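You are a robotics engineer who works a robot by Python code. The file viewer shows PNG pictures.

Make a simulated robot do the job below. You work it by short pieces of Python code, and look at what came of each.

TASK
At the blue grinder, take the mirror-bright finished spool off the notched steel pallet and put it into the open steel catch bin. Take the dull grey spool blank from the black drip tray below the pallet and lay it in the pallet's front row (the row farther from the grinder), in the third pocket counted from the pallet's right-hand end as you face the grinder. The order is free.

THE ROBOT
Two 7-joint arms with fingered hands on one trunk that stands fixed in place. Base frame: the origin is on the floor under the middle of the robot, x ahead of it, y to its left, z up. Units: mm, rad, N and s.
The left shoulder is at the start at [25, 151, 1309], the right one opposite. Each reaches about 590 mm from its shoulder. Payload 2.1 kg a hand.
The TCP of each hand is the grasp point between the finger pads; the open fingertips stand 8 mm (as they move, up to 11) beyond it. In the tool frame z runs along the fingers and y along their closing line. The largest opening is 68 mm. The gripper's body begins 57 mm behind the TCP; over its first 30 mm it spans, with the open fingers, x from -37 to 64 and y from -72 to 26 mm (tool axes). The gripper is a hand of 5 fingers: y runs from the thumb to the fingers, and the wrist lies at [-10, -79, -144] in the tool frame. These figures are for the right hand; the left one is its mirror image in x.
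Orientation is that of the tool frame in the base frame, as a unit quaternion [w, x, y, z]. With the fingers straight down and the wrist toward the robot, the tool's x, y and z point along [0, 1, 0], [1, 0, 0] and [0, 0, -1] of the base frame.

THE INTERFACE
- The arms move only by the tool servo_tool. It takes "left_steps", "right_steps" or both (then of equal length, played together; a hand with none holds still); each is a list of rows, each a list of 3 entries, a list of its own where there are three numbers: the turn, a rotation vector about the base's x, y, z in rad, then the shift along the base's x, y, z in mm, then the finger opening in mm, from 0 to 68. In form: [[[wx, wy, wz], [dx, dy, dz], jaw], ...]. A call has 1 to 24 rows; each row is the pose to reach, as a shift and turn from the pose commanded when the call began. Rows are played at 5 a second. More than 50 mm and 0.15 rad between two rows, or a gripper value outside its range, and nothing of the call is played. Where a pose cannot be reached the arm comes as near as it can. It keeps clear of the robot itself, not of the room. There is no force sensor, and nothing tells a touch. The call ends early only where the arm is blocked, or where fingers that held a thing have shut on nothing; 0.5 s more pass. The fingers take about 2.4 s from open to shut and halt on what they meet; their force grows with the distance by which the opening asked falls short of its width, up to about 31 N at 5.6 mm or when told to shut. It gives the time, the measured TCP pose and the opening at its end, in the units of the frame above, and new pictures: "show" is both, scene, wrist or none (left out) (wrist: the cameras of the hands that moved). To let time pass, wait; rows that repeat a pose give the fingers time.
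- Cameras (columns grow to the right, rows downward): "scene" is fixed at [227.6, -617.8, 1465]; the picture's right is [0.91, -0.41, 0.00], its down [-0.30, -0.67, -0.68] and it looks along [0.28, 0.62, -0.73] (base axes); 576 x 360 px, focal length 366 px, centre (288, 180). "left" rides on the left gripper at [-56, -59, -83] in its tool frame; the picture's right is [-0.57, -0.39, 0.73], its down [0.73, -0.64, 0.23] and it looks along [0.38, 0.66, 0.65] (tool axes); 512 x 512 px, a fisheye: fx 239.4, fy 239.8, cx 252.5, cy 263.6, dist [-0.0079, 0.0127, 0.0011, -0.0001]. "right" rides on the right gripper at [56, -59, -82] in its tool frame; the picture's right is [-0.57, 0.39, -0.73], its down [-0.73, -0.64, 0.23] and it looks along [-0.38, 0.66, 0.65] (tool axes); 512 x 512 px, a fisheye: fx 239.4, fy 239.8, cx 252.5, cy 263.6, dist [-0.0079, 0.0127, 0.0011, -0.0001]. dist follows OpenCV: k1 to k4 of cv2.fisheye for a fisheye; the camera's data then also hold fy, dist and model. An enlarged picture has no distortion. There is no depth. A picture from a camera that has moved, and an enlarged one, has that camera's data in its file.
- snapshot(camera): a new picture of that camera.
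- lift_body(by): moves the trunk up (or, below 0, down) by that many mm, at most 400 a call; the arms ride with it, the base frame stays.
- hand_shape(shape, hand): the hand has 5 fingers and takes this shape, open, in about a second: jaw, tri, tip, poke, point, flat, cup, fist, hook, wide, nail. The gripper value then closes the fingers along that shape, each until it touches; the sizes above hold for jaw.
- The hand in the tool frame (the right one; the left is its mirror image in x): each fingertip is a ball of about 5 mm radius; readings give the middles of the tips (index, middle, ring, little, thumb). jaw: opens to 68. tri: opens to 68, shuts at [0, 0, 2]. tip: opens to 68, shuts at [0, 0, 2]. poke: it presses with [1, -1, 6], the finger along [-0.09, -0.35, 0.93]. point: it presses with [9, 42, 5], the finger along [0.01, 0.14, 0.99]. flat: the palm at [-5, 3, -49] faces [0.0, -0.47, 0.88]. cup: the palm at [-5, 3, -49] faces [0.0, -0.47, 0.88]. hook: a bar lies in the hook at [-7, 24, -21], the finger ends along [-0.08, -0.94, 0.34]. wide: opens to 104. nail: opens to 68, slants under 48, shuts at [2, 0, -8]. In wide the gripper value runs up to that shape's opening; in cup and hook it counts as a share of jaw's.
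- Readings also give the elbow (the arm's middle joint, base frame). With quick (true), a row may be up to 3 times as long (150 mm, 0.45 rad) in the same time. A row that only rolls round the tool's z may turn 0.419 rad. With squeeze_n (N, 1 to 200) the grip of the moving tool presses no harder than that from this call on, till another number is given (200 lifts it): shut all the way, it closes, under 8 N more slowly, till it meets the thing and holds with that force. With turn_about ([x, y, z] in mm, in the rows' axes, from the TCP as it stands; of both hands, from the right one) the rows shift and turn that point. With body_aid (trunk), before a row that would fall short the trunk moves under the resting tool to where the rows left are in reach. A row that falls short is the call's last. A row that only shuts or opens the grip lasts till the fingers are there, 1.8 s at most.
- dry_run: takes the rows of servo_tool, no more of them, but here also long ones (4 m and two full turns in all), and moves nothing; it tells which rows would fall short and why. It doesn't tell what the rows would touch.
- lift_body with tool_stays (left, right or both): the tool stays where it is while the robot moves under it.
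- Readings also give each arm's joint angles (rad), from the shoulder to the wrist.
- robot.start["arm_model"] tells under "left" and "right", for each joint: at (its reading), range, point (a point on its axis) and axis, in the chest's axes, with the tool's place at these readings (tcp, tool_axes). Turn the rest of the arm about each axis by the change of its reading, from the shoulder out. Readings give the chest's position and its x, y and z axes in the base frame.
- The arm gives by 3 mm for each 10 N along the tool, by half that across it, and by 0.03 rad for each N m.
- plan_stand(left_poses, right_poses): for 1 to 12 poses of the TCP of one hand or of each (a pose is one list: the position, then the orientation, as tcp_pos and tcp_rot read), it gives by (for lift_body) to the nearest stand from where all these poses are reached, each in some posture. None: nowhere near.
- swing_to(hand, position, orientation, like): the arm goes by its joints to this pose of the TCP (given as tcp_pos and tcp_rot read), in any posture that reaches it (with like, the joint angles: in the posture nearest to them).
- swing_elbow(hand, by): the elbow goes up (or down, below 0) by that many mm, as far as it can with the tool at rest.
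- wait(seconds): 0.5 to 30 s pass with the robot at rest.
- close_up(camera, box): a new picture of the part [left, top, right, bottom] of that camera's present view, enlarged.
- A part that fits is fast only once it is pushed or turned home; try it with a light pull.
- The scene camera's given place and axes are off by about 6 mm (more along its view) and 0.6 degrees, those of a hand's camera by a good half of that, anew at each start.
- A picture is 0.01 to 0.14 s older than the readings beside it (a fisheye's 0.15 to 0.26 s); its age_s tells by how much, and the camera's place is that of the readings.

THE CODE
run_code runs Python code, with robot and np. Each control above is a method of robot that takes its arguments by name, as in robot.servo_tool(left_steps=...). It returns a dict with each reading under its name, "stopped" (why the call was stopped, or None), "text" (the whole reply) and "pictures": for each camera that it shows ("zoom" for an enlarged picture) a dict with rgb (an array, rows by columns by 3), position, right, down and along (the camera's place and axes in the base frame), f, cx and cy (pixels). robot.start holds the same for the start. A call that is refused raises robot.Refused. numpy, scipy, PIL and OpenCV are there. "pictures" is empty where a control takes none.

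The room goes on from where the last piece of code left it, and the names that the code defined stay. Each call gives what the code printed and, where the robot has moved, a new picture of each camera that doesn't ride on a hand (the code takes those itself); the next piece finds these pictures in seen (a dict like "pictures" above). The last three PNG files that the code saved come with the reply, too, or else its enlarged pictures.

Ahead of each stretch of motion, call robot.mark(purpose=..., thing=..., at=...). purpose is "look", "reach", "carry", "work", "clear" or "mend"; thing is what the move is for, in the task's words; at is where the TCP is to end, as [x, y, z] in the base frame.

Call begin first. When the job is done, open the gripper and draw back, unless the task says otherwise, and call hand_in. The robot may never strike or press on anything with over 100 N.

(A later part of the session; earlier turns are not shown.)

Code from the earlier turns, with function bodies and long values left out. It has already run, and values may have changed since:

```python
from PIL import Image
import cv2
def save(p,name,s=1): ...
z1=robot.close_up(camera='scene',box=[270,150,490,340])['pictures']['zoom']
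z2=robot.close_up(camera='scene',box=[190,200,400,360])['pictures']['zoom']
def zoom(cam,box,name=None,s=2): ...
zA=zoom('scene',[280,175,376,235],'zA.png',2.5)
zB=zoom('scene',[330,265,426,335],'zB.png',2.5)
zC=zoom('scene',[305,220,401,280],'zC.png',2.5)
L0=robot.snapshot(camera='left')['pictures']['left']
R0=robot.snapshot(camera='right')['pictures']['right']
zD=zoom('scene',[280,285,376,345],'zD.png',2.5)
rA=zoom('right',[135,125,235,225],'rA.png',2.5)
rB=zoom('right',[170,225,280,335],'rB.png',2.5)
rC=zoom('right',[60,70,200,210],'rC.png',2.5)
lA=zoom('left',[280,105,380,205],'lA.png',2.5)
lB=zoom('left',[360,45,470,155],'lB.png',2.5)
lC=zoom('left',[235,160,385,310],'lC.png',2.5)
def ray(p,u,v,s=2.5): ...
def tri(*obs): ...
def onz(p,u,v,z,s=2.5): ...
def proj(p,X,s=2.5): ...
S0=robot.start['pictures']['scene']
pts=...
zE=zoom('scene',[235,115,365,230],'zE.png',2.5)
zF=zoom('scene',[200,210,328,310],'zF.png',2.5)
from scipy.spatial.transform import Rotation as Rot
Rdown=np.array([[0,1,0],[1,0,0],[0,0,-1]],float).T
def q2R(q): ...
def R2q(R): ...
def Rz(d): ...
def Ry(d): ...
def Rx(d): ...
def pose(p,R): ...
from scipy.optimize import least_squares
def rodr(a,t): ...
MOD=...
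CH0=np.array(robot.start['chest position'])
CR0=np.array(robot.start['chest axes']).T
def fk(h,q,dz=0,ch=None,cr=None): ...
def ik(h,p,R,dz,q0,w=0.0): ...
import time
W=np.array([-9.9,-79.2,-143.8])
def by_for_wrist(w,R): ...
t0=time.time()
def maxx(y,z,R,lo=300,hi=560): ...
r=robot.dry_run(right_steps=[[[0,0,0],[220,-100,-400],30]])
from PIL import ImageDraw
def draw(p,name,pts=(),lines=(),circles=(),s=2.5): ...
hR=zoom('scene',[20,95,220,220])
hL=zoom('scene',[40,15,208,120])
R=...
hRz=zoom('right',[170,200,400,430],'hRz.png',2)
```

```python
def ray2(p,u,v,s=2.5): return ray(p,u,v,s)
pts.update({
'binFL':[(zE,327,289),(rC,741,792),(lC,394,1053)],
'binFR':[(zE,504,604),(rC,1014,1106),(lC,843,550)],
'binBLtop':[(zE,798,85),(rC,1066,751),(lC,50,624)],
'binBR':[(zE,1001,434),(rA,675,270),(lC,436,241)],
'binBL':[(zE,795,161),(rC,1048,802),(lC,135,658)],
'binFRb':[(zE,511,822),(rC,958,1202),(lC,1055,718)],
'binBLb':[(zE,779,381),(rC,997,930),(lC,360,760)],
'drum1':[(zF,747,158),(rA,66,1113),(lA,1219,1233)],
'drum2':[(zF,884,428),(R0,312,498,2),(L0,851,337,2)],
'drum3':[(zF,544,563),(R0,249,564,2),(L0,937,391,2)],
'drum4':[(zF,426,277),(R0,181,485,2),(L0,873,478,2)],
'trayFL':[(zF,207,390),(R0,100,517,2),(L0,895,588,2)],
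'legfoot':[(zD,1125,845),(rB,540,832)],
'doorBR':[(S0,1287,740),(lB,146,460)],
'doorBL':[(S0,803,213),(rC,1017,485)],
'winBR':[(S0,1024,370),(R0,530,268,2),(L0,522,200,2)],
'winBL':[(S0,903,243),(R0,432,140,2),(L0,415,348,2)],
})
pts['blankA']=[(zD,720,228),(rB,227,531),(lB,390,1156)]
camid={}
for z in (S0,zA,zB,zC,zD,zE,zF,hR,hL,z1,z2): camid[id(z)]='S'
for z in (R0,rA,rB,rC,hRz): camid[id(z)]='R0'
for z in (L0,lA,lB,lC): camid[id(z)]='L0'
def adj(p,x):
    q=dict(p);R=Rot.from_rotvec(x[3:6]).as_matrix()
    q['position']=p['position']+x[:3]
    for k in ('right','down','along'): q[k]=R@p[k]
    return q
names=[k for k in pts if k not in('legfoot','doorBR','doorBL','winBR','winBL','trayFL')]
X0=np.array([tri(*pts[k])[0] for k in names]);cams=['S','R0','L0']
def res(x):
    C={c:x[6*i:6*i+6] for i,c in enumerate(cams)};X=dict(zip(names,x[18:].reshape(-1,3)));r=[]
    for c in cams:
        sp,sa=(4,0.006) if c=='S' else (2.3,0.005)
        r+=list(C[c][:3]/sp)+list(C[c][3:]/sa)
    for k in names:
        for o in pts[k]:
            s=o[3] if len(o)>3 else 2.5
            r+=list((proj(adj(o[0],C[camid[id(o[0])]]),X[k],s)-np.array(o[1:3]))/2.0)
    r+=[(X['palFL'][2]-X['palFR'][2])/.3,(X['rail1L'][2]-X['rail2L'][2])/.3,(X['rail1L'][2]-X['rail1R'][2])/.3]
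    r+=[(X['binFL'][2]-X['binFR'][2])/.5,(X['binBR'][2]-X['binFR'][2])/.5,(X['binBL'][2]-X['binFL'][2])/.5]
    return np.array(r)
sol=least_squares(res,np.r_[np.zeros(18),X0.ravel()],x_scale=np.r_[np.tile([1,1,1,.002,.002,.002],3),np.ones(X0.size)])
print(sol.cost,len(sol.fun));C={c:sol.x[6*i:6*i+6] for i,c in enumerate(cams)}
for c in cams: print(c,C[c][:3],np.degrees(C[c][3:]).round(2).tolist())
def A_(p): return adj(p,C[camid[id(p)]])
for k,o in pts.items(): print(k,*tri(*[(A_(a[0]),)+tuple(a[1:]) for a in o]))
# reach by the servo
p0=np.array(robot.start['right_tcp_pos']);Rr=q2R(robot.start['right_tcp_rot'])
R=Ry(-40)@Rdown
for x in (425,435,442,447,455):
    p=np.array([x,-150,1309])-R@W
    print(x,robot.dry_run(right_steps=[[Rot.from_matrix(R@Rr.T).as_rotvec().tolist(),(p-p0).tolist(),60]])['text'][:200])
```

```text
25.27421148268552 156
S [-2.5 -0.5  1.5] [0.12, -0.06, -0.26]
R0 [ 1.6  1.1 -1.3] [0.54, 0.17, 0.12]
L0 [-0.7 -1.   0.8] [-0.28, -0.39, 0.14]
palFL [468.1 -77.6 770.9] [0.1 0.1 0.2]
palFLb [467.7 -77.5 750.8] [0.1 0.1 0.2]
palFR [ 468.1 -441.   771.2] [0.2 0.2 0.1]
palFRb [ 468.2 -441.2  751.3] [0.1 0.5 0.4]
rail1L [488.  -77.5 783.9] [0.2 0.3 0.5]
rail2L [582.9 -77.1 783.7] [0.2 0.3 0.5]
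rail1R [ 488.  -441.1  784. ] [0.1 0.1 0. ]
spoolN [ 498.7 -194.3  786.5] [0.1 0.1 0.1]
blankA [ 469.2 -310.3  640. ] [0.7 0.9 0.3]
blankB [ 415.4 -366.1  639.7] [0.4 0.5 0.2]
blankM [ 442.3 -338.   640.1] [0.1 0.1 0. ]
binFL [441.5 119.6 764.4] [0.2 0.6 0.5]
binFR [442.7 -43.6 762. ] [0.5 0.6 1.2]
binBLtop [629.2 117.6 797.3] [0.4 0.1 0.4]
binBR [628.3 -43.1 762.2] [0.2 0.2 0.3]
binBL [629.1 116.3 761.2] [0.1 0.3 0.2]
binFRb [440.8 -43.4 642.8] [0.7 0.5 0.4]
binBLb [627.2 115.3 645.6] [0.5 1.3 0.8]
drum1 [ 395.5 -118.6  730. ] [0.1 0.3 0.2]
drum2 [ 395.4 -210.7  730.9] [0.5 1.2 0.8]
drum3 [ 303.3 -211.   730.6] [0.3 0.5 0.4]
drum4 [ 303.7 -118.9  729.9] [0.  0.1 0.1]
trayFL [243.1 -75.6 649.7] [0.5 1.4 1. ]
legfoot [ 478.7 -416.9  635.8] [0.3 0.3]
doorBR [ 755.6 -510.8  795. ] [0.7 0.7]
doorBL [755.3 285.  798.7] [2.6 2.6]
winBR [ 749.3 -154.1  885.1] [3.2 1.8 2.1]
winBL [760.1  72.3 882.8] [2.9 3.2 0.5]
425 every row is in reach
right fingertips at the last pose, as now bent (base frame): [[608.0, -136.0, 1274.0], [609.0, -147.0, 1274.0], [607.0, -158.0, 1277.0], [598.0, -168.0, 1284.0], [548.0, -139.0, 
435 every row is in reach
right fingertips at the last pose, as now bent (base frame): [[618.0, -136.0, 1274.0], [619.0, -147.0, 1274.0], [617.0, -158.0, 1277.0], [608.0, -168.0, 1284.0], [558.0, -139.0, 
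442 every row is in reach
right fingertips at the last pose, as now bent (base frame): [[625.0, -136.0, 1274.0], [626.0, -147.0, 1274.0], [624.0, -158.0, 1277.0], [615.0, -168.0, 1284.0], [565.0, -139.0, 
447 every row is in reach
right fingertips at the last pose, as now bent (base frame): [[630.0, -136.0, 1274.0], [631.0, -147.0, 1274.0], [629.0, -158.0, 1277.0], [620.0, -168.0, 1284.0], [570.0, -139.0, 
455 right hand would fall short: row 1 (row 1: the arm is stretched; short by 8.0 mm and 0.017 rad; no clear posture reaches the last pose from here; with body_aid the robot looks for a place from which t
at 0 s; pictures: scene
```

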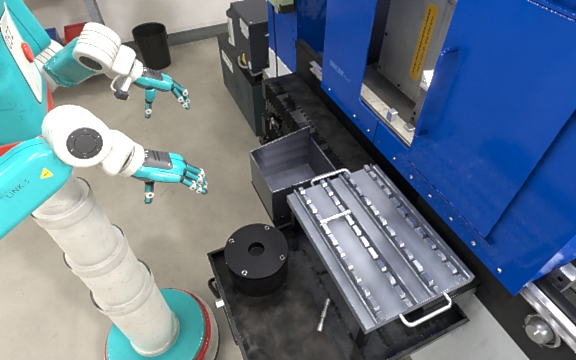

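```python
print(tri((A_(zB),777,713),(A_(rB),1094,743)),tri((A_(zB),829,686),(A_(rB),1110,713)))
print(tri((A_(zA),281,200),(A_(rA),436,538)),tri((A_(zA),332,182),(A_(rA),471,522)),tri((A_(zA),606,88),(A_(rA),644,439)),tri((A_(zA),655,71),(A_(rA),673,427)))
zt=783
for uv in [(725,630),(770,607),(685,552),(731,528),(612,447),(654,420),(565,365),(607,345),(497,265),(545,243),(453,190),(497,165),(388,97),(435,75),
           (1059,467),(1106,440),(1015,397),(1060,372),(940,288),(986,263),(890,217),(936,195),(820,113),(866,90),(775,50),(820,30)]:
    print(uv,onz(A_(zB),*uv,zt))
print('spool ends',onz(A_(zA),603,714,786.5),onz(A_(zA),1045,546,786.5),onz(A_(rA),1058,898,786.5),onz(A_(lA),685,392,786.5))
print('blank dia',np.linalg.norm(onz(A_(zD),560,635,640)-onz(A_(zD),638,655,640)),np.linalg.norm(onz(A_(zD),601,540,640)-onz(A_(zD),651,553,640)))
zG=zoom('scene',[335,255,415,305],'zG.png',2.5);camid[id(zG)]='S'
# top-down rectified view
def ortho(p,z,xr,yr,name,k=3,grid=20):
    xs=np.arange(xr[1],xr[0],-1/k);ys=np.arange(yr[1],yr[0],-1/k)
    Y,X=np.meshgrid(ys,xs);D=np.stack([X,Y,np.full_like(X,z)],-1)-p['position']
    x,y,zz=D@p['right'],D@p['down'],D@p['along']
    if p.get('model')=='fisheye':
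        r=np.hypot(x,y);th=np.arctan2(r,zz);kk=p['dist'];td=th*(1+kk[0]*th**2+kk[1]*th**4+kk[2]*th**6+kk[3]*th**8);u=p['f']*td*x/r+p['cx'];v=p['fy']*td*y/r+p['cy']
    else: u=p['f']*x/zz+p['cx'];v=p['f']*y/zz+p['cy']
    im=Image.fromarray(cv2.remap(p['rgb'],(u-.5).astype('f4'),(v-.5).astype('f4'),cv2.INTER_CUBIC));d=ImageDraw.Draw(im)
    for gx in range(int(np.ceil(xr[0]/grid))*grid,int(xr[1]),grid):
        for gy in range(int(np.ceil(yr[0]/grid))*grid,int(yr[1]),grid):
            a,b=(yr[1]-gy)*k,(xr[1]-gx)*k;d.line([a-2,b,a+2,b],fill=(255,0,0));d.line([a,b-2,a,b+2],fill=(255,0,0));d.text((a-10,0),str(gy),fill=(255,60,0))
        d.text((0,b-5),str(gx),fill=(255,60,0))
    im.save(name)
ortho(A_(z1),783,(440,760),(-480,-50),'o1.png')
```

```text
(array([ 500.1, -441.6,  784.1]), array([0., 0.])) (array([ 509.1, -441.6,  784.4]), array([0.1, 0.1]))
(array([500.2, -77.2, 783.9]), array([0., 0.])) (array([509.6, -77.2, 784. ]), array([0., 0.])) (array([561.4, -77.1, 784.3]), array([0.3, 0.3])) (array([570.6, -77.2, 784.4]), array([0.2, 0.2]))
(725, 630) [ 500.6 -427.8  783. ]
(770, 607) [ 508.7 -427.6  783. ]
(685, 552) [ 501.9 -415.3  783. ]
(731, 528) [ 510.3 -415.   783. ]
(612, 447) [ 501.  -396.8  783. ]
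(654, 420) [ 509.3 -395.8  783. ]
(565, 365) [ 501.7 -382.6  783. ]
(607, 345) [ 509.4 -382.5  783. ]
(497, 265) [ 501.1 -364.1  783. ]
(545, 243) [ 510. -364.  783.]
(453, 190) [ 501.6 -350.3  783. ]
(497, 165) [ 510.3 -349.5  783. ]
(388, 97) [ 500.7 -332.   783. ]
(435, 75) [ 509.7 -331.8  783. ]
(1059, 467) [ 561.1 -427.5  783. ]
(1106, 440) [ 570.2 -427.   783. ]
(1015, 397) [ 561.8 -415.6  783. ]
(1060, 372) [ 570.5 -415.1  783. ]
(940, 288) [ 561.9 -396.   783. ]
(986, 263) [ 571.  -395.5  783. ]
(890, 217) [ 561.9 -382.8  783. ]
(936, 195) [ 570.8 -382.6  783. ]
(820, 113) [ 562.3 -363.1  783. ]
(866, 90) [ 571.4 -362.7  783. ]
(775, 50) [ 562.2 -350.7  783. ]
(820, 30) [ 570.9 -350.7  783. ]
spool ends [ 498.6 -194.3  786.5] [ 576.9 -194.2  786.5] [ 578.2 -193.9  786.5] [ 578.  -194.2  786.5]
blank dia 11.860468224500162 7.699791577102579
at 0 s; pictures: zG.png, o1.png
```

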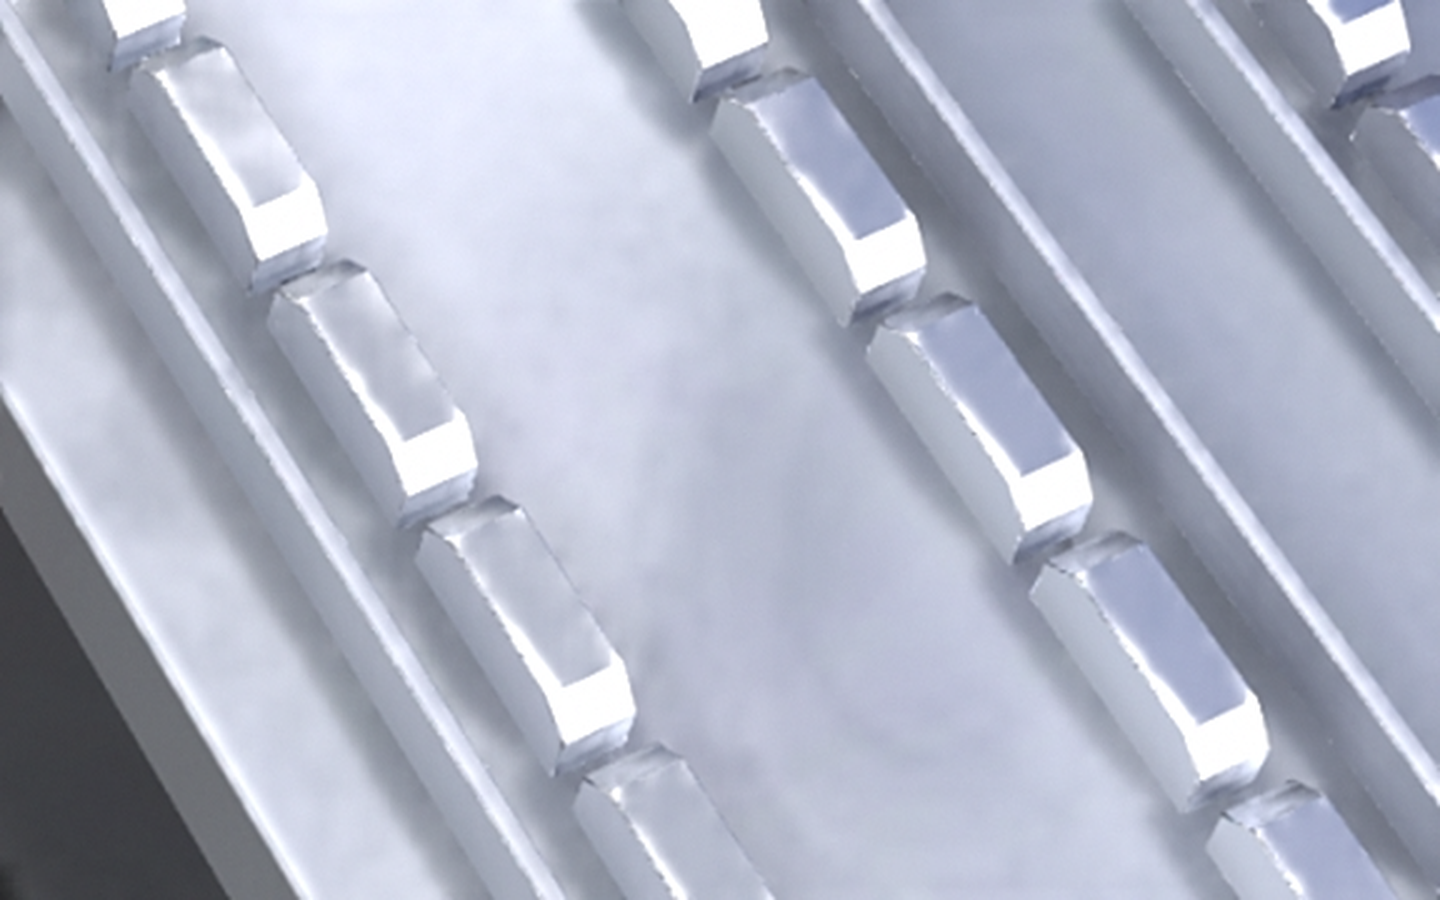

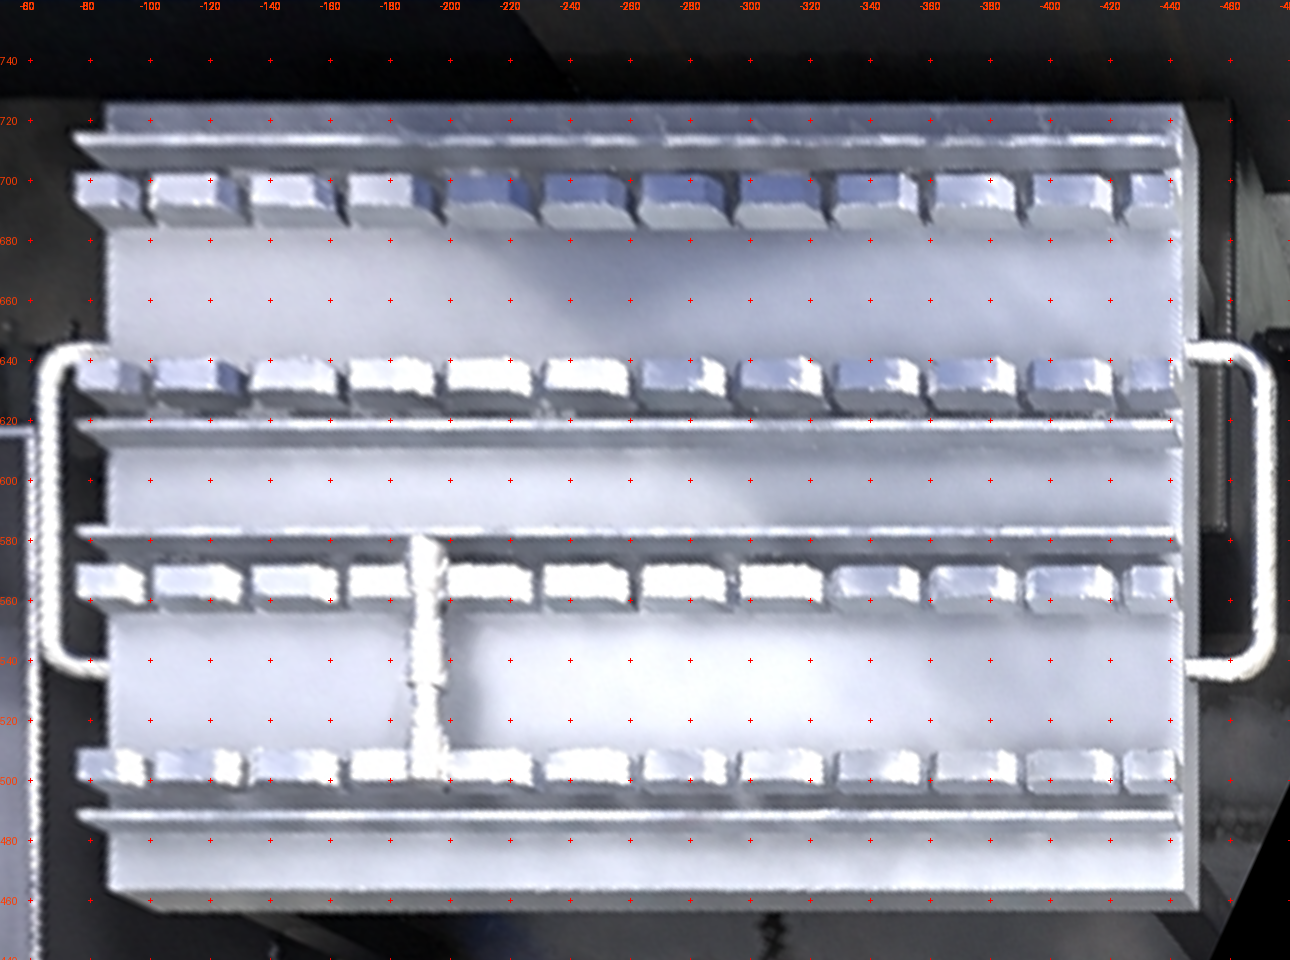

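```python
robot.mark(purpose='reach',thing='dull grey spool blank',at=[442,-338,642])
r=robot.hand_shape(shape='tip',hand='right');print(r['text'])
st=r
def cur(r=None):
    r=r or st
    return np.array(r['right_tcp_pos'],float),q2R(r['right_tcp_rot'])
def tipsW(r=None):
    r=r or st;p,R=cur(r);return [p+R@np.array(t) for t in r['right_fingertips']]
def zs(box,name=None):
    z=zoom('scene',box,name,2.5);return adj(z,C['S'])
t1=zs([120,140,216,215]);draw(t1,'t1.png',circles=[(t,5) for t in tipsW()],pts=[cur()[0]])
t2=zoom('right',[170,200,400,430]);draw(adj(t2,C['R0']),'t2.png',circles=[(t,5) for t in tipsW()],pts=[cur()[0]],s=2)
```

```text
time_s: 0.9
left_tcp_pos: [253.4, 16.9, 1030.1]
left_tcp_rot: [-0.001, 0.707, 0.707, 0.0]
left_grip_width: 67.8
left_shape: jaw
left_fingertips: [[-4.2, 38.2, 1.5], [7.3, 38.6, 3.2], [17.4, 39.4, 0.0], [28.2, 36.3, -12.6], [0.1, -39.3, 1.0]]
left_joint angles: [0.099, 0.192, -0.829, 2.208, -0.295, -1.676, 0.775]
left_elbow: [59.2, 174.4, 1091.0]
right_tcp_pos: [219.5, -232.0, 1058.5]
right_tcp_rot: [-0.001, 0.706, 0.708, 0.0]
right_grip_width: 65.5
right_shape: tip
right_fingertips: [[-0.1, 38.3, 2.2], [-4.8, -2.0, -27.6], [-17.3, -3.8, -34.0], [-23.7, -5.7, -35.8], [-0.8, -38.4, 1.4]]
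right_joint angles: [-0.623, 0.714, 0.365, 2.512, 0.572, -1.243, 0.4]
right_elbow: [-54.5, -300.6, 1167.4]
trunk travel left (down, up): [-548.0, 356.0]
chest position: [7.3, -0.6, 1308.9]
chest axes: [[0.9997, 0.0, -0.024], [0.0, 1.0, 0.0012], [0.024, -0.0012, 0.9997]]
at 1 s; pictures: scene, t1.png, t2.png
```

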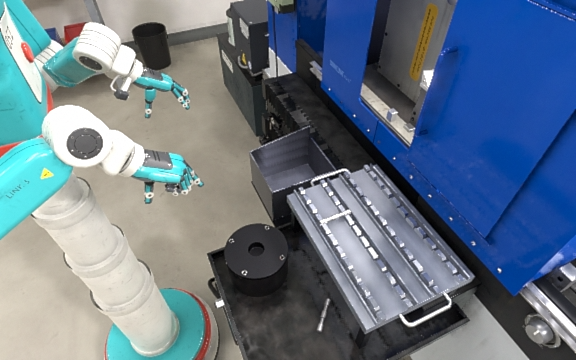

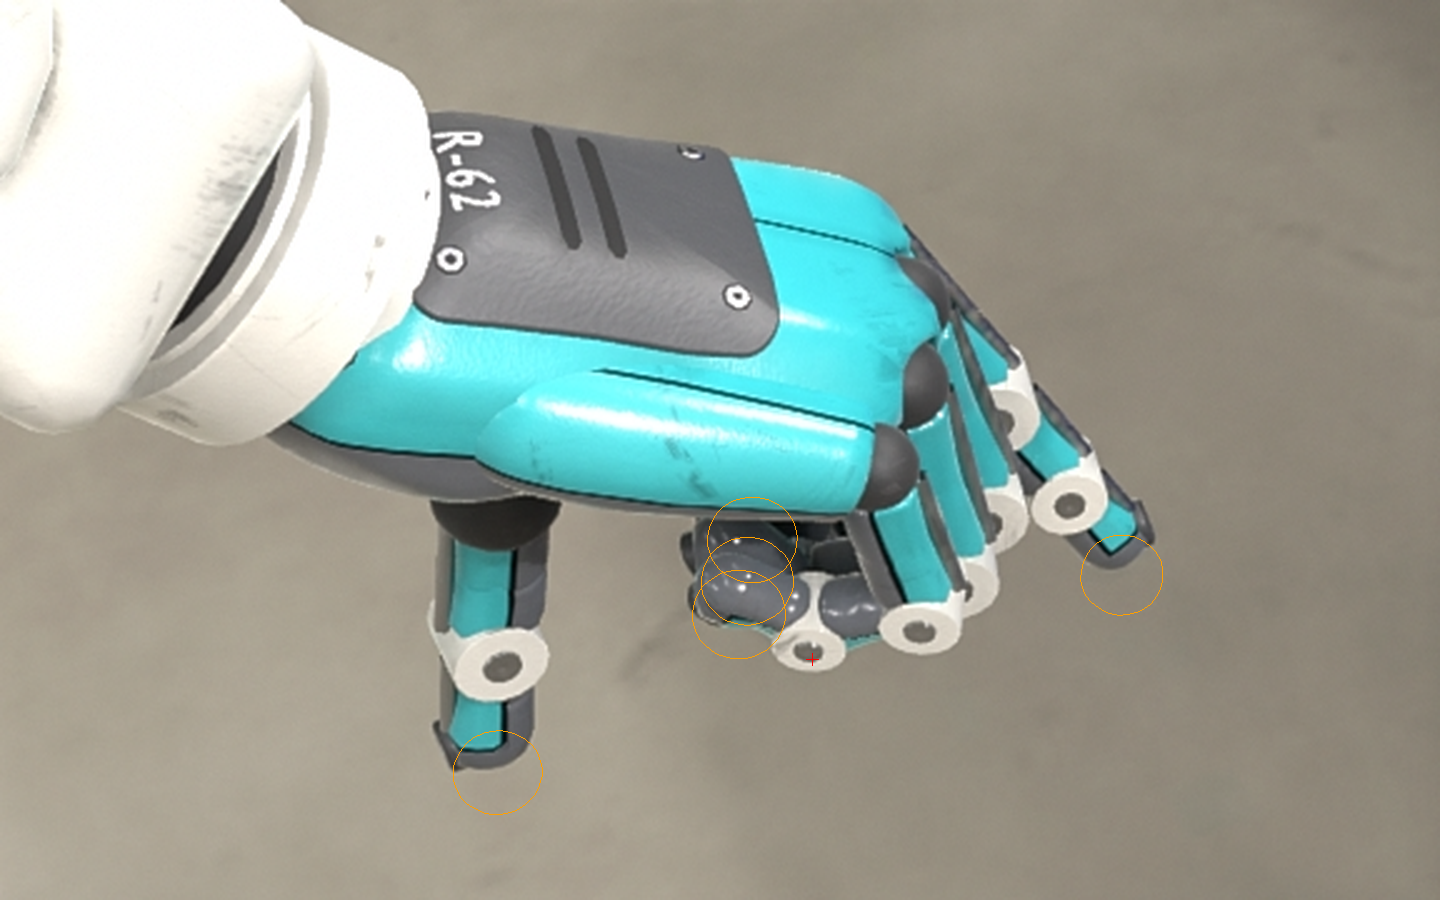

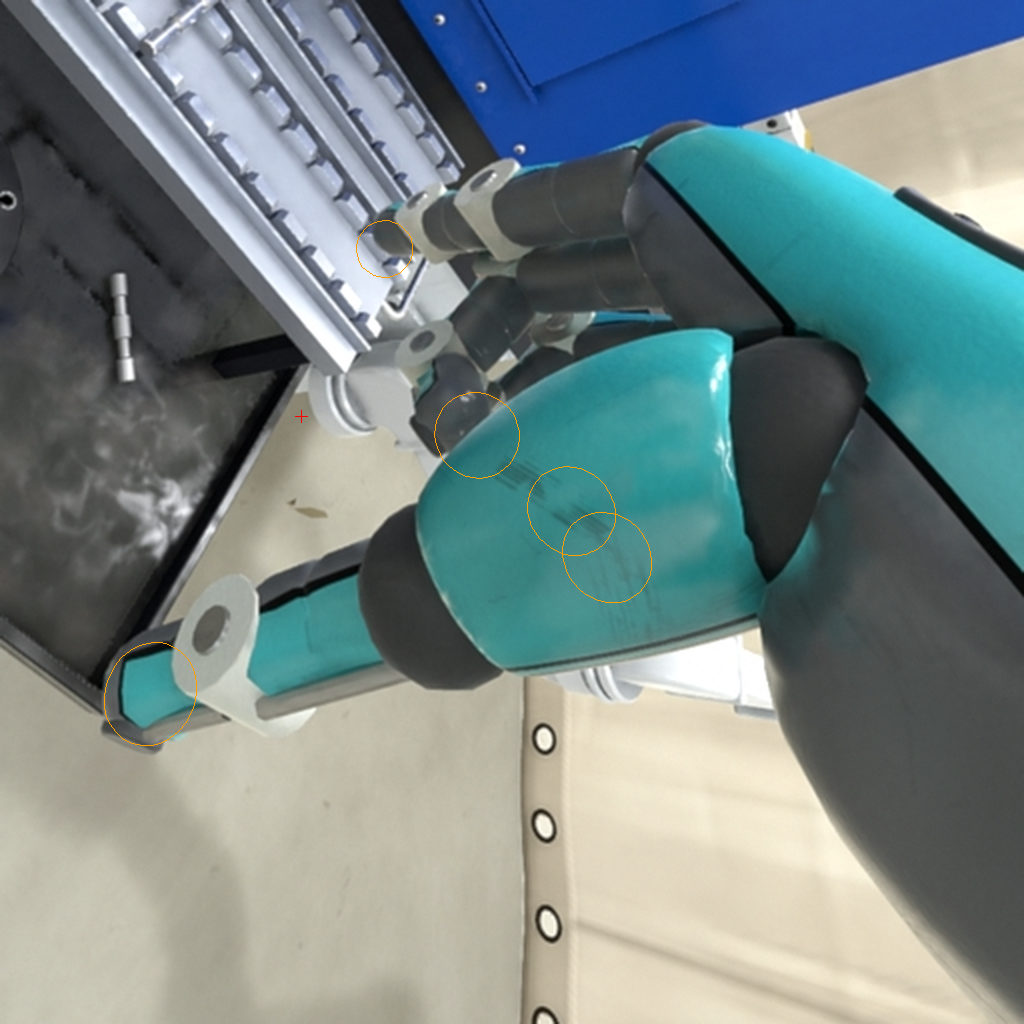

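```python
from scipy.spatial.transform import Slerp
from scipy.interpolate import PchipInterpolator
def Rg(az,tilt=30,roll=0): return Rz(az)@Rx(roll)@Ry(-tilt)@Rz(-90)@Rdown
def sdbox(P,lo,hi):
    lo=np.array(lo);hi=np.array(hi);q=np.abs(P-(lo+hi)/2)-(hi-lo)/2
    return np.linalg.norm(np.maximum(q,0),axis=-1)+np.minimum(q.max(-1),0)
def sdcyl(P,c,r,z0,z1):
    q=np.stack([np.hypot(P[:,0]-c[0],P[:,1]-c[1])-r,np.abs(P[:,2]-(z0+z1)/2)-(z1-z0)/2],-1)
    return np.linalg.norm(np.maximum(q,0),axis=-1)+np.minimum(q.max(-1),0)
BOX={'pallet':([468,-441,751],[735,-77,771]),'comb1':([487,-441,771],[510,-77,784.3]),'comb2':([561,-441,771],[715,-77,784.3]),'handleL':([535,-77,760],[660,-50,790]),
'tray':([243,-470,0],[750,-75,634]),'rimF':([243,-470,600],[253,-75,650]),'rimL':([243,-85,600],[750,-75,650]),'leg':([478,-437,634],[500,-416,751]),
'binF':([441,-44,640],[444,120,763]),'binR':([441,-44.5,640],[630,-42,763]),'binB':([627,-44,640],[630,120,763]),'binL':([441,116,640],[630,120,798]),'binFl':([436,-75,600],[640,125,645]),'door':([715,-520,795],[900,290,1800])}
def body(h,q,ch,cr,fingers=True):
    p,R,P,A=fk(h,q,ch=ch,cr=cr);S=[];sx=1 if h=='right' else -1
    for t in np.linspace(0.2,1,6): S.append(('upper',P[1]+(P[3]-P[1])*t,42))
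    for t in np.linspace(0,1,4): S.append(('fore',P[3]+(P[4]-P[3])*t,42))
    for t in np.linspace(0,1,12): S.append(('fore',P[4]+(P[5]-P[4])*t,40-6*t))
    e1=np.cross(A[5],A[6]);e2=A[6]
    for s in (-27,0,27):
        for a in np.linspace(0,2*np.pi,12,endpoint=False): S.append(('wrist',P[5]+s*A[5]+23*(np.cos(a)*e1+np.sin(a)*e2),12))
    for s in (-1,0,1):
        for s2 in (-1,0,1): S.append(('j7',P[5]+44*A[6]+s*20*A[5]+s2*20*e1,12))
    S.append(('cuff',P[5]+66*A[6],26))
    for n,c,r in [('cam',[59,-66,-89],15),('cam',[45,-72,-108],10),('palm',[-20,-22,-70],18),('palm',[0,-22,-70],18),('palm',[-22,3,-56],16),('palm',[0,3,-56],16),('curl',[-24,12,-35],14),('curl',[-8,14,-30],14),('thumb',[2,-28,-35],12),('index',[2,22,-25],10)]:
        S.append((n,p+R@(np.array(c)*[sx,1,1]),r))
    return S
def clear(h,q,ch,cr,n=2):
    S=body(h,q,ch,cr);P=np.array([s[1] for s in S]);r=np.array([s[2] for s in S]);out=[]
    for k,(lo,hi) in BOX.items():
        d=sdbox(P,lo,hi)-r;i=d.argmin();out.append((round(float(d[i])),k,S[i][0]))
    d=sdcyl(P,(349.5,-165),77,630,731)-r;i=d.argmin();out.append((round(float(d[i])),'drum',S[i][0]))
    return sorted(out)[:n]
def ik2(h,p,R,ch,cr,q0):
    q=np.array(q0,float);m=MOD[h]
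    for _ in range(40):
        pp,RR,P,A=fk(h,q,ch=ch,cr=cr);e=np.r_[p-pp,200*Rot.from_matrix(R@RR.T).as_rotvec()]
        if np.linalg.norm(e)<.05: break
        J=np.vstack([np.cross(A,pp-P).T,200*A.T]);dq=J.T@np.linalg.solve(J@J.T+25*np.eye(6),e)
        q=np.clip(q+dq*min(1,.15/np.abs(dq).max()),m['rg'][:,0],m['rg'][:,1])
    return q,np.linalg.norm(e)
def path(p0,R0_,g0,wps,vmax=35,wmax=0.125,n=None):
    """smooth path through waypoints (p,R,g), eased at both ends"""
    Ps=np.array([p0]+[w[0] for w in wps],float);Rs=[R0_]+[w[1] for w in wps];G=[g0]+[w[2] for w in wps]
    V=np.array([Rot.from_matrix(R@R0_.T).as_rotvec() for R in Rs])
    d=np.maximum(np.maximum(np.linalg.norm(np.diff(Ps,axis=0),axis=1)/vmax,np.linalg.norm(np.diff(V,axis=0),axis=1)/wmax),0.3)
    for i,w in enumerate(wps):
        if len(w)>3: d[i]=max(d[i],w[3])
    s=np.r_[0,np.cumsum(d)];f=PchipInterpolator(s,np.c_[Ps,V,G])
    n=n or int(np.ceil(s[-1]+1))
    while True:
        w=np.ones(n)
        if n>2: w[0]=w[-1]=.5
        Y=f(np.cumsum(w)/w.sum()*s[-1]);Z=np.vstack([f(0),Y]);D=np.diff(Z,axis=0)
        if np.linalg.norm(D[:,:3],axis=1).max()<48 and np.linalg.norm(D[:,3:6],axis=1).max()<.147: break
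        n+=1
    return [(y[:3],Rot.from_rotvec(y[3:6]).as_matrix()@R0_,float(np.clip(y[6],0,68))) for y in Y]
def rows(p0,R0_,pth): return [[Rot.from_matrix(R@R0_.T).as_rotvec().round(5).tolist(),(p-p0).round(2).tolist(),round(g,1)] for p,R,g in pth]
def sim(pth,q,ch,cr,every=1):
    for i,(p,R,g) in enumerate(pth):
        q,e=ik2('right',p,R,ch,cr,q);P=fk('right',q,ch=ch,cr=cr)[2]
        if i%every==0 or i==len(pth)-1: print(i,p,'e%.1f'%e,np.round(q,2).tolist(),'elb',P[3].round(),'d%.0f'%np.linalg.norm(P[5]-P[1]),clear('right',q,ch,cr))
    return q
p0,Rr=cur();q=np.array(st['right_joint angles'])
P1=path(p0,Rr,66,[([385,-375,1100],Rg(46),30)])
q=sim(P1,q,CH0,CR0,3)
ch=CH0+[36,0,-380]
print('pick');q=sim(path([385,-375,720],Rg(46),30,[([442,-338,642],Rg(46),30)]),q,ch,CR0,2)
print('lift');q=sim(path([442,-338,642],Rg(46),30,[([410,-350,720],Rg(36),0),([410,-357,820],Rg(5),0)]),q,ch,CR0,3)
ch=CH0+[61,0,-510]
print('place');q=sim(path([410,-357,820],Rg(5),30,[([535,-357,820],Rg(0),0),([535,-357,788],Rg(0),0)]),q,ch,CR0,3)
print('spool');q=sim(path([535,-357,788],Rg(0),30,[([530,-350,820],Rg(0),0),([535,-194,820],Rg(0,25),0),([538,-194,788],Rg(0,25),0)]),q,ch,CR0,3)
print('bin');q=sim(path([538,-194,788],Rg(0,25),30,[([533,-190,825],Rg(0,25),0),([525,20,820],Rg(22,25,25),0),([533,28,660],Rg(22,25,32),0)]),q,ch,CR0,2)
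print('left',clear('left',st['left_joint angles'],ch,CR0,3),clear('left',st['left_joint angles'],CH0+[0,0,-510],CR0,3))
print(robot.dry_run(right_steps=rows(p0,Rr,P1))['text'])
```

```text
0 [ 229.8 -240.9 1061.1] e0.0 [-0.58, 0.72, 0.39, 2.45, 0.62, -1.22, 0.41] elb [ -45. -301. 1165.] d191 [(348, 'drum', 'index'), (372, 'pallet', 'index')]
3 [ 291.9 -294.6 1076.7] e0.0 [-0.29, 0.76, 0.41, 2.11, 0.76, -1.19, 0.52] elb [   1. -308. 1158.] d252 [(354, 'comb1', 'index'), (357, 'pallet', 'index')]
6 [ 354.  -348.2 1092.2] e0.0 [0.07, 0.79, 0.32, 1.7, 0.78, -1.15, 0.63] elb [  56. -311. 1162.] d316 [(339, 'door', 'index'), (343, 'comb1', 'index')]
8 [ 385. -375. 1100.] e0.0 [0.28, 0.78, 0.25, 1.45, 0.76, -1.11, 0.67] elb [  88. -309. 1170.] d348 [(312, 'door', 'index'), (340, 'comb1', 'curl')]
pick
0 [ 394.5 -368.8  707. ] e0.0 [0.09, 0.76, 0.36, 1.6, 0.77, -1.1, 0.7] elb [  95. -307.  779.] d329 [(59, 'pallet', 'index'), (69, 'leg', 'index')]
2 [ 432.5 -344.2  655. ] e0.0 [0.26, 0.63, 0.16, 1.35, 0.63, -0.91, 0.67] elb [ 127. -282.  766.] d360 [(25, 'tray', 'curl'), (50, 'drum', 'cam')]
3 [ 442. -338.  642.] e0.0 [0.31, 0.6, 0.12, 1.26, 0.61, -0.86, 0.65] elb [ 137. -275.  765.] d369 [(12, 'tray', 'curl'), (43, 'drum', 'cam')]
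lift
0 [ 433.2 -340.9  658.9] e0.0 [0.26, 0.62, 0.16, 1.39, 0.58, -0.94, 0.73] elb [ 127. -280.  764.] d355 [(29, 'tray', 'curl'), (49, 'drum', 'cam')]
3 [ 410.  -352.3  745.2] e0.0 [0.24, 0.69, 0.27, 1.78, 0.42, -1.36, 1.08] elb [ 121. -295.  775.] d303 [(46, 'pallet', 'index'), (65, 'comb1', 'index')]
6 [ 410.  -356.9  811.2] e0.0 [0.54, 0.71, 0.12, 1.85, 0.16, -1.78, 1.39] elb [ 164. -294.  798.] d293 [(81, 'pallet', 'index'), (88, 'comb1', 'index')]
7 [ 410. -357.  820.] e0.0 [0.6, 0.7, 0.08, 1.84, 0.11, -1.85, 1.43] elb [ 172. -292.  803.] d295 [(88, 'pallet', 'index'), (94, 'comb1', 'index')]
place
0 [ 437. -357.  820.] e22.4 [1.27, 0.84, -0.28, 1.61, 0.27, -2.01, 1.4] elb [ 237. -308.  773.] d328 [(71, 'drum', 'upper'), (74, 'comb1', 'index')]
3 [ 532.8 -357.   820. ] e0.0 [1.66, 0.5, -0.53, 0.69, 0.05, -1.62, 1.42] elb [ 282. -243.  834.] d413 [(40, 'comb1', 'curl'), (53, 'pallet', 'curl')]
5 [ 535. -357.  788.] e0.0 [1.51, 0.54, -0.5, 0.83, 0.07, -1.63, 1.47] elb [ 281. -252.  805.] d405 [(8, 'comb1', 'curl'), (21, 'pallet', 'curl')]
spool
0 [ 531.9 -354.6  807.8] e0.0 [1.58, 0.53, -0.51, 0.79, 0.06, -1.65, 1.45] elb [ 282. -249.  819.] d407 [(28, 'comb1', 'curl'), (41, 'pallet', 'curl')]
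3 [ 531.4 -266.7  820. ] e0.0 [1.6, 0.35, -0.57, 0.92, 0.01, -1.91, 1.57] elb [ 296. -212.  820.] d399 [(42, 'comb1', 'curl'), (46, 'drum', 'upper')]
6 [ 536.3 -194.   808.4] e0.0 [1.62, 0.15, -0.62, 0.82, -0.02, -1.98, 1.69] elb [ 304. -167.  824.] d405 [(32, 'comb1', 'curl'), (45, 'pallet', 'curl')]
7 [ 538. -194.  788.] e0.0 [1.54, 0.17, -0.62, 0.9, -0.03, -1.98, 1.72] elb [ 305. -172.  807.] d401 [(11, 'comb1', 'curl'), (25, 'pallet', 'curl')]
bin
0 [ 535.6 -193.1  808. ] e0.0 [1.61, 0.15, -0.62, 0.83, -0.02, -1.98, 1.69] elb [ 304. -167.  823.] d405 [(31, 'comb1', 'curl'), (45, 'pallet', 'curl')]
2 [ 530.4 -165.5  824.8] e3.0 [1.68, 0.08, -0.6, 0.79, -0.0, -2.01, 1.69] elb [ 303. -152.  838.] d408 [(48, 'comb1', 'curl'), (59, 'drum', 'upper')]
4 [527.3 -85.1 823.8] e0.0 [1.74, -0.11, -0.52, 0.65, 0.09, -1.99, 1.75] elb [ 297. -114.  852.] d414 [(45, 'comb1', 'curl'), (53, 'handleL', 'curl')]
6 [525.4  -4.8 821.9] e5.1 [1.97, -0.34, -0.39, 0.12, 0.2, -1.68, 1.77] elb [266. -68. 896.] d422 [(38, 'handleL', 'index'), (51, 'comb1', 'curl')]
8 [525.1  21.7 815.9] e9.1 [1.96, -0.36, -0.31, 0.12, 0.22, -1.65, 1.8] elb [266. -65. 893.] d422 [(42, 'handleL', 'index'), (54, 'binR', 'curl')]
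10 [527.3  25.9 765.5] e0.0 [1.87, -0.37, -0.29, 0.05, 0.22, -1.53, 1.81] elb [273. -64. 877.] d421 [(24, 'binR', 'curl'), (33, 'handleL', 'palm')]
12 [531.7  27.9 682.4] e741.6 [1.54, 0.69, 2.57, 0.18, 2.86, -2.01, -1.5] elb [ 245. -300.  770.] d423 [(17, 'rimF', 'index'), (26, 'tray', 'curl')]
13 [533.  28. 660.] e323.1 [1.43, -0.24, 2.57, 0.03, 2.86, -1.99, 1.79] elb [ 295. -110.  742.] d421 [(-31, 'drum', 'upper'), (-27, 'binR', 'fore')]
left [(19, 'rimF', 'cam'), (19, 'rimL', 'cam'), (19, 'tray', 'cam')] [(51, 'rimF', 'cam'), (51, 'rimL', 'cam'), (51, 'tray', 'cam')]
every row is in reach
right fingertips at the last pose, as now bent (base frame): [[412.0, -400.0, 1100.0], [370.0, -386.0, 1122.0], [358.0, -394.0, 1124.0], [353.0, -398.0, 1121.0], [356.0, -347.0, 1101.0]]
at 1 s; pictures: scene
```

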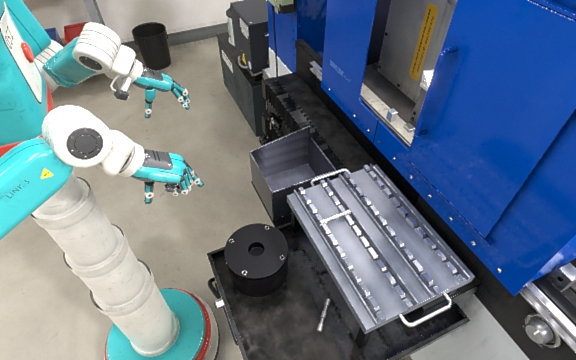

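```python
def brief(r):
    print('t',r['time_s'],'stopped',r['stopped'],'tcp',r['right_tcp_pos'],'rot',r['right_tcp_rot'],'w',r['right_grip_width'])
    print(' tips',r['right_fingertips'][0],r['right_fingertips'][4],'q',r['right_joint angles'],'elb',r['right_elbow'])
    print(' chest',r['chest position'],r['chest axes'],r['trunk travel left (down, up)'],'left',r['left_tcp_pos'])
    print(' clear',clear('right',r['right_joint angles'],*chest(r),3),clear('left',r['left_joint angles'],*chest(r),1))
def chest(r=None):
    r=r or st;return np.array(r['chest position'],float),np.array(r['chest axes'],float).T
def go(pth,**kw):
    global st
    p0,Rr=cur();st=robot.servo_tool(right_steps=rows(p0,Rr,pth),**kw);brief(st);return st
robot.mark(purpose='reach',thing='dull grey spool blank',at=[442,-338,642])
go(P1)
if st['stopped'] is None and np.linalg.norm(cur()[0]-[385,-375,1100])<8:
    R1=robot.snapshot(camera='right')['pictures']['right'];save(R1,'R1.png',2)
    st=robot.lift_body(by=-380);brief(st);print(st['text'][-400:])
    R2=robot.snapshot(camera='right')['pictures']['right'];save(R2,'R2.png',2)
```

```text
t 3.9 stopped None tcp [384.2, -374.0, 1102.2] rot [-0.101, 0.888, 0.378, 0.241] w 28.4
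 tips [-0.1, 20.1, 2.4] [0.3, -20.2, 1.8] q [0.26, 0.78, 0.276, 1.497, 0.757, -1.131, 0.681] elb [82.6, -309.8, 1169.1]
 chest [8.7, -2.1, 1308.4] [[0.9997, 0.0001, -0.025], [0.0, 1.0, 0.0017], [0.025, -0.0017, 0.9997]] [-548.0, 356.0] left [253.4, 16.8, 1030.1]
 clear [(314, 'door', 'index'), (343, 'comb1', 'curl'), (351, 'pallet', 'curl')] [(313, 'binL', 'index')]
t 8.9 stopped None tcp [382.6, -373.5, 722.5] rot [-0.1, 0.889, 0.378, 0.238] w 28.4
 tips [-0.1, 20.1, 2.4] [0.3, -20.2, 1.8] q [0.201, 0.777, 0.464, 1.705, 0.803, -1.189, 0.702] elb [86.6, -311.4, 779.6]
 chest [45.9, -2.6, 927.9] [[0.981, 0.0003, -0.194], [0.0, 1.0, 0.0017], [0.194, -0.0016, 0.981]] [-168.0, 736.0] left [253.5, 16.1, 650.1]
 clear [(68, 'pallet', 'index'), (80, 'leg', 'index'), (90, 'comb1', 'index')] [(83, 'rimL', 'index')]
pe: tip
right_fingertips: [[-0.1, 20.1, 2.4], [-5.9, -1.7, -31.6], [-16.3, -5.9, -36.8], [-24.4, -4.3, -41.1], [0.3, -20.2, 1.8]]
right_joint angles: [0.201, 0.777, 0.464, 1.705, 0.803, -1.189, 0.702]
right_elbow: [86.6, -311.4, 779.6]
trunk travel left (down, up): [-168.0, 736.0]
chest position: [45.9, -2.6, 927.9]
chest axes: [[0.981, 0.0003, -0.194], [0.0, 1.0, 0.0017], [0.194, -0.0016, 0.981]]
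at 9 s; pictures: scene, R1.png, R2.png
```

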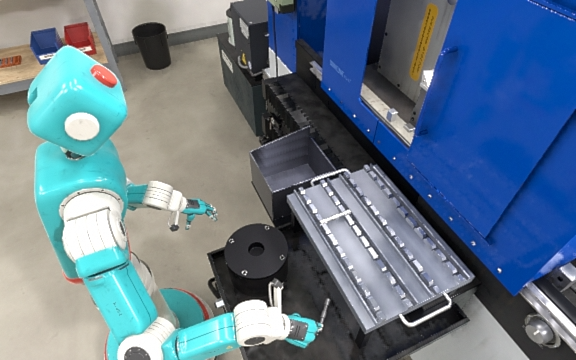

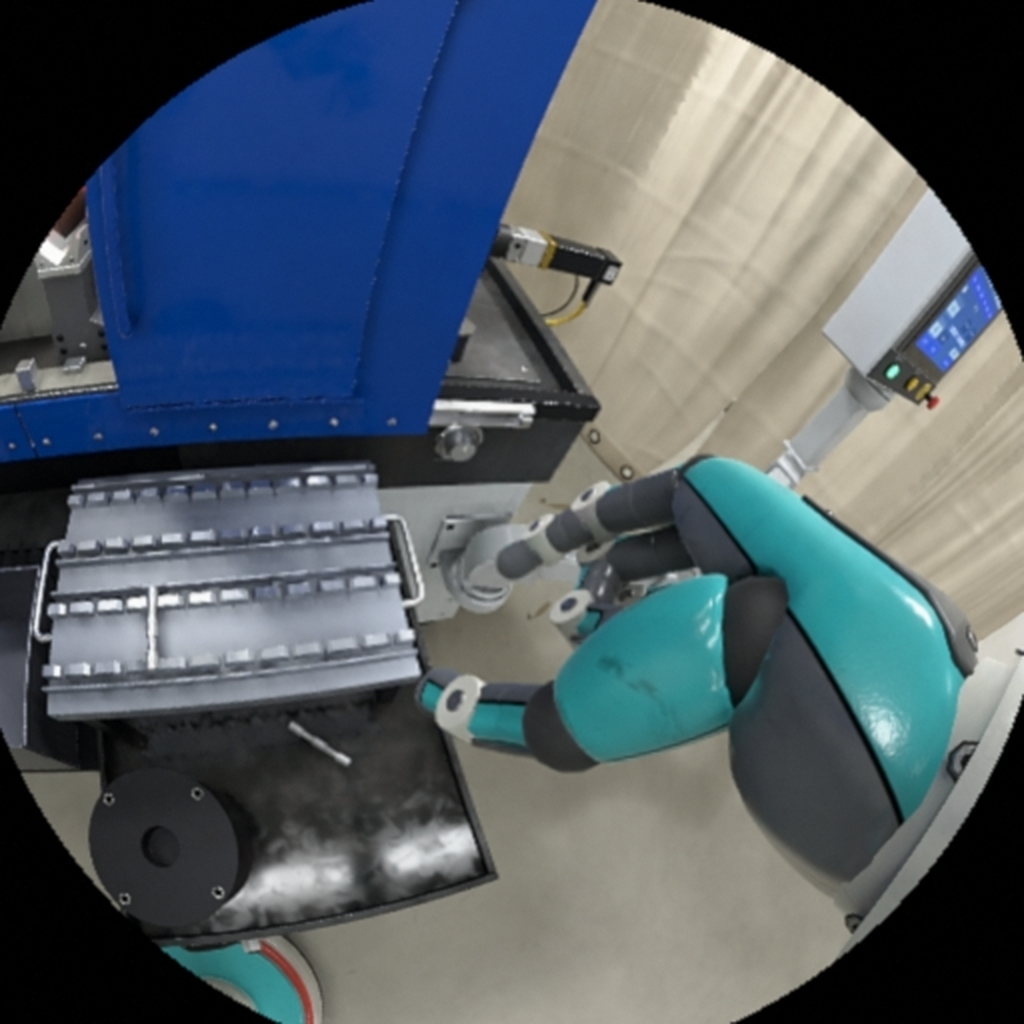

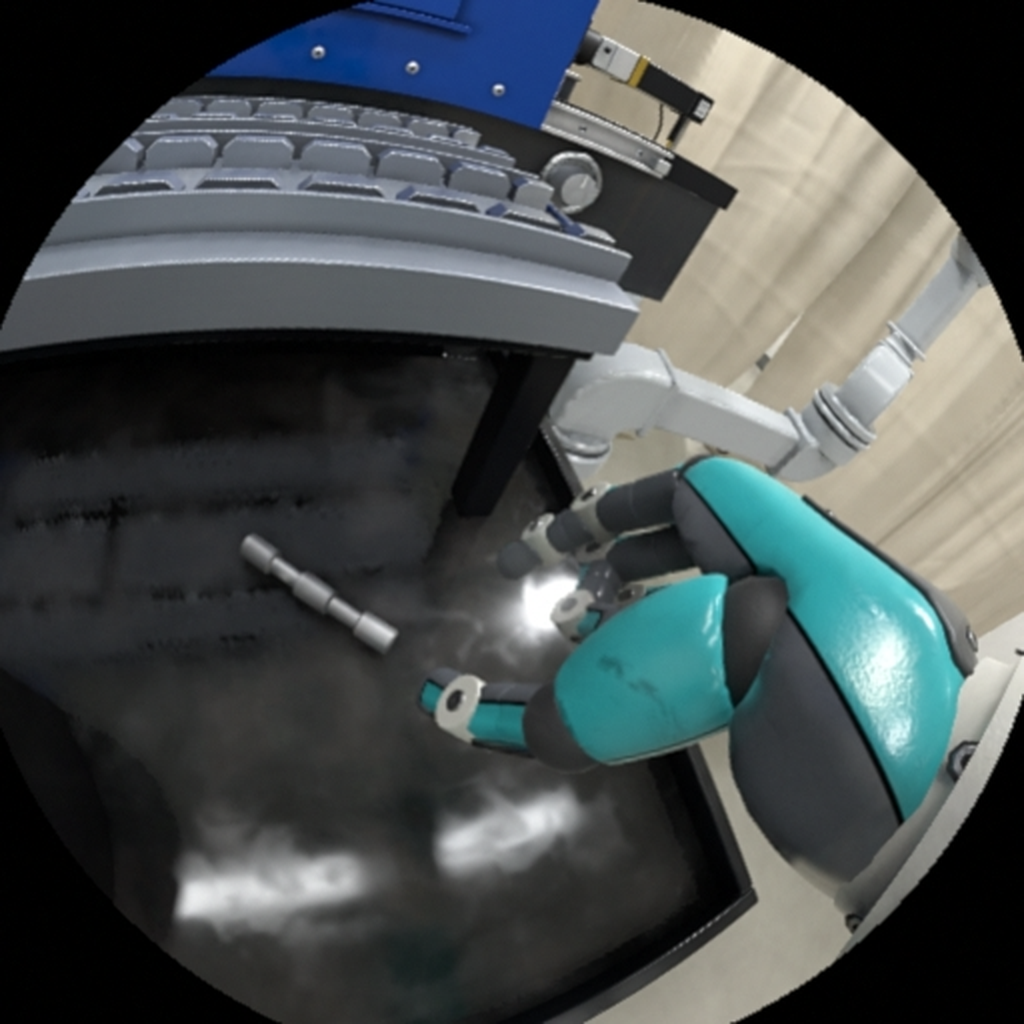

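```python
st2=st
a1=zoom('right',[110,245,290,385]);a2=zoom('right',[230,100,330,200],'a2.png',2.5)
a3=zs([270,285,350,355])
BA,BB=np.array([469.6,-309.7,640]),np.array([415.0,-366.4,640])
draw(a1,'a1.png',circles=[(t,5) for t in tipsW()[::4]],pts=[BA,BB,(BA+BB)/2])
draw(a3,'a3.png',circles=[(t,5) for t in tipsW()[::4]],pts=[BA,BB,(BA+BB)/2,a1['position']])
print(a1['position'])
```

```text
[ 346.5 -327.2  821.2]
at 9 s; pictures: a2.png, a1.png, a3.png
```

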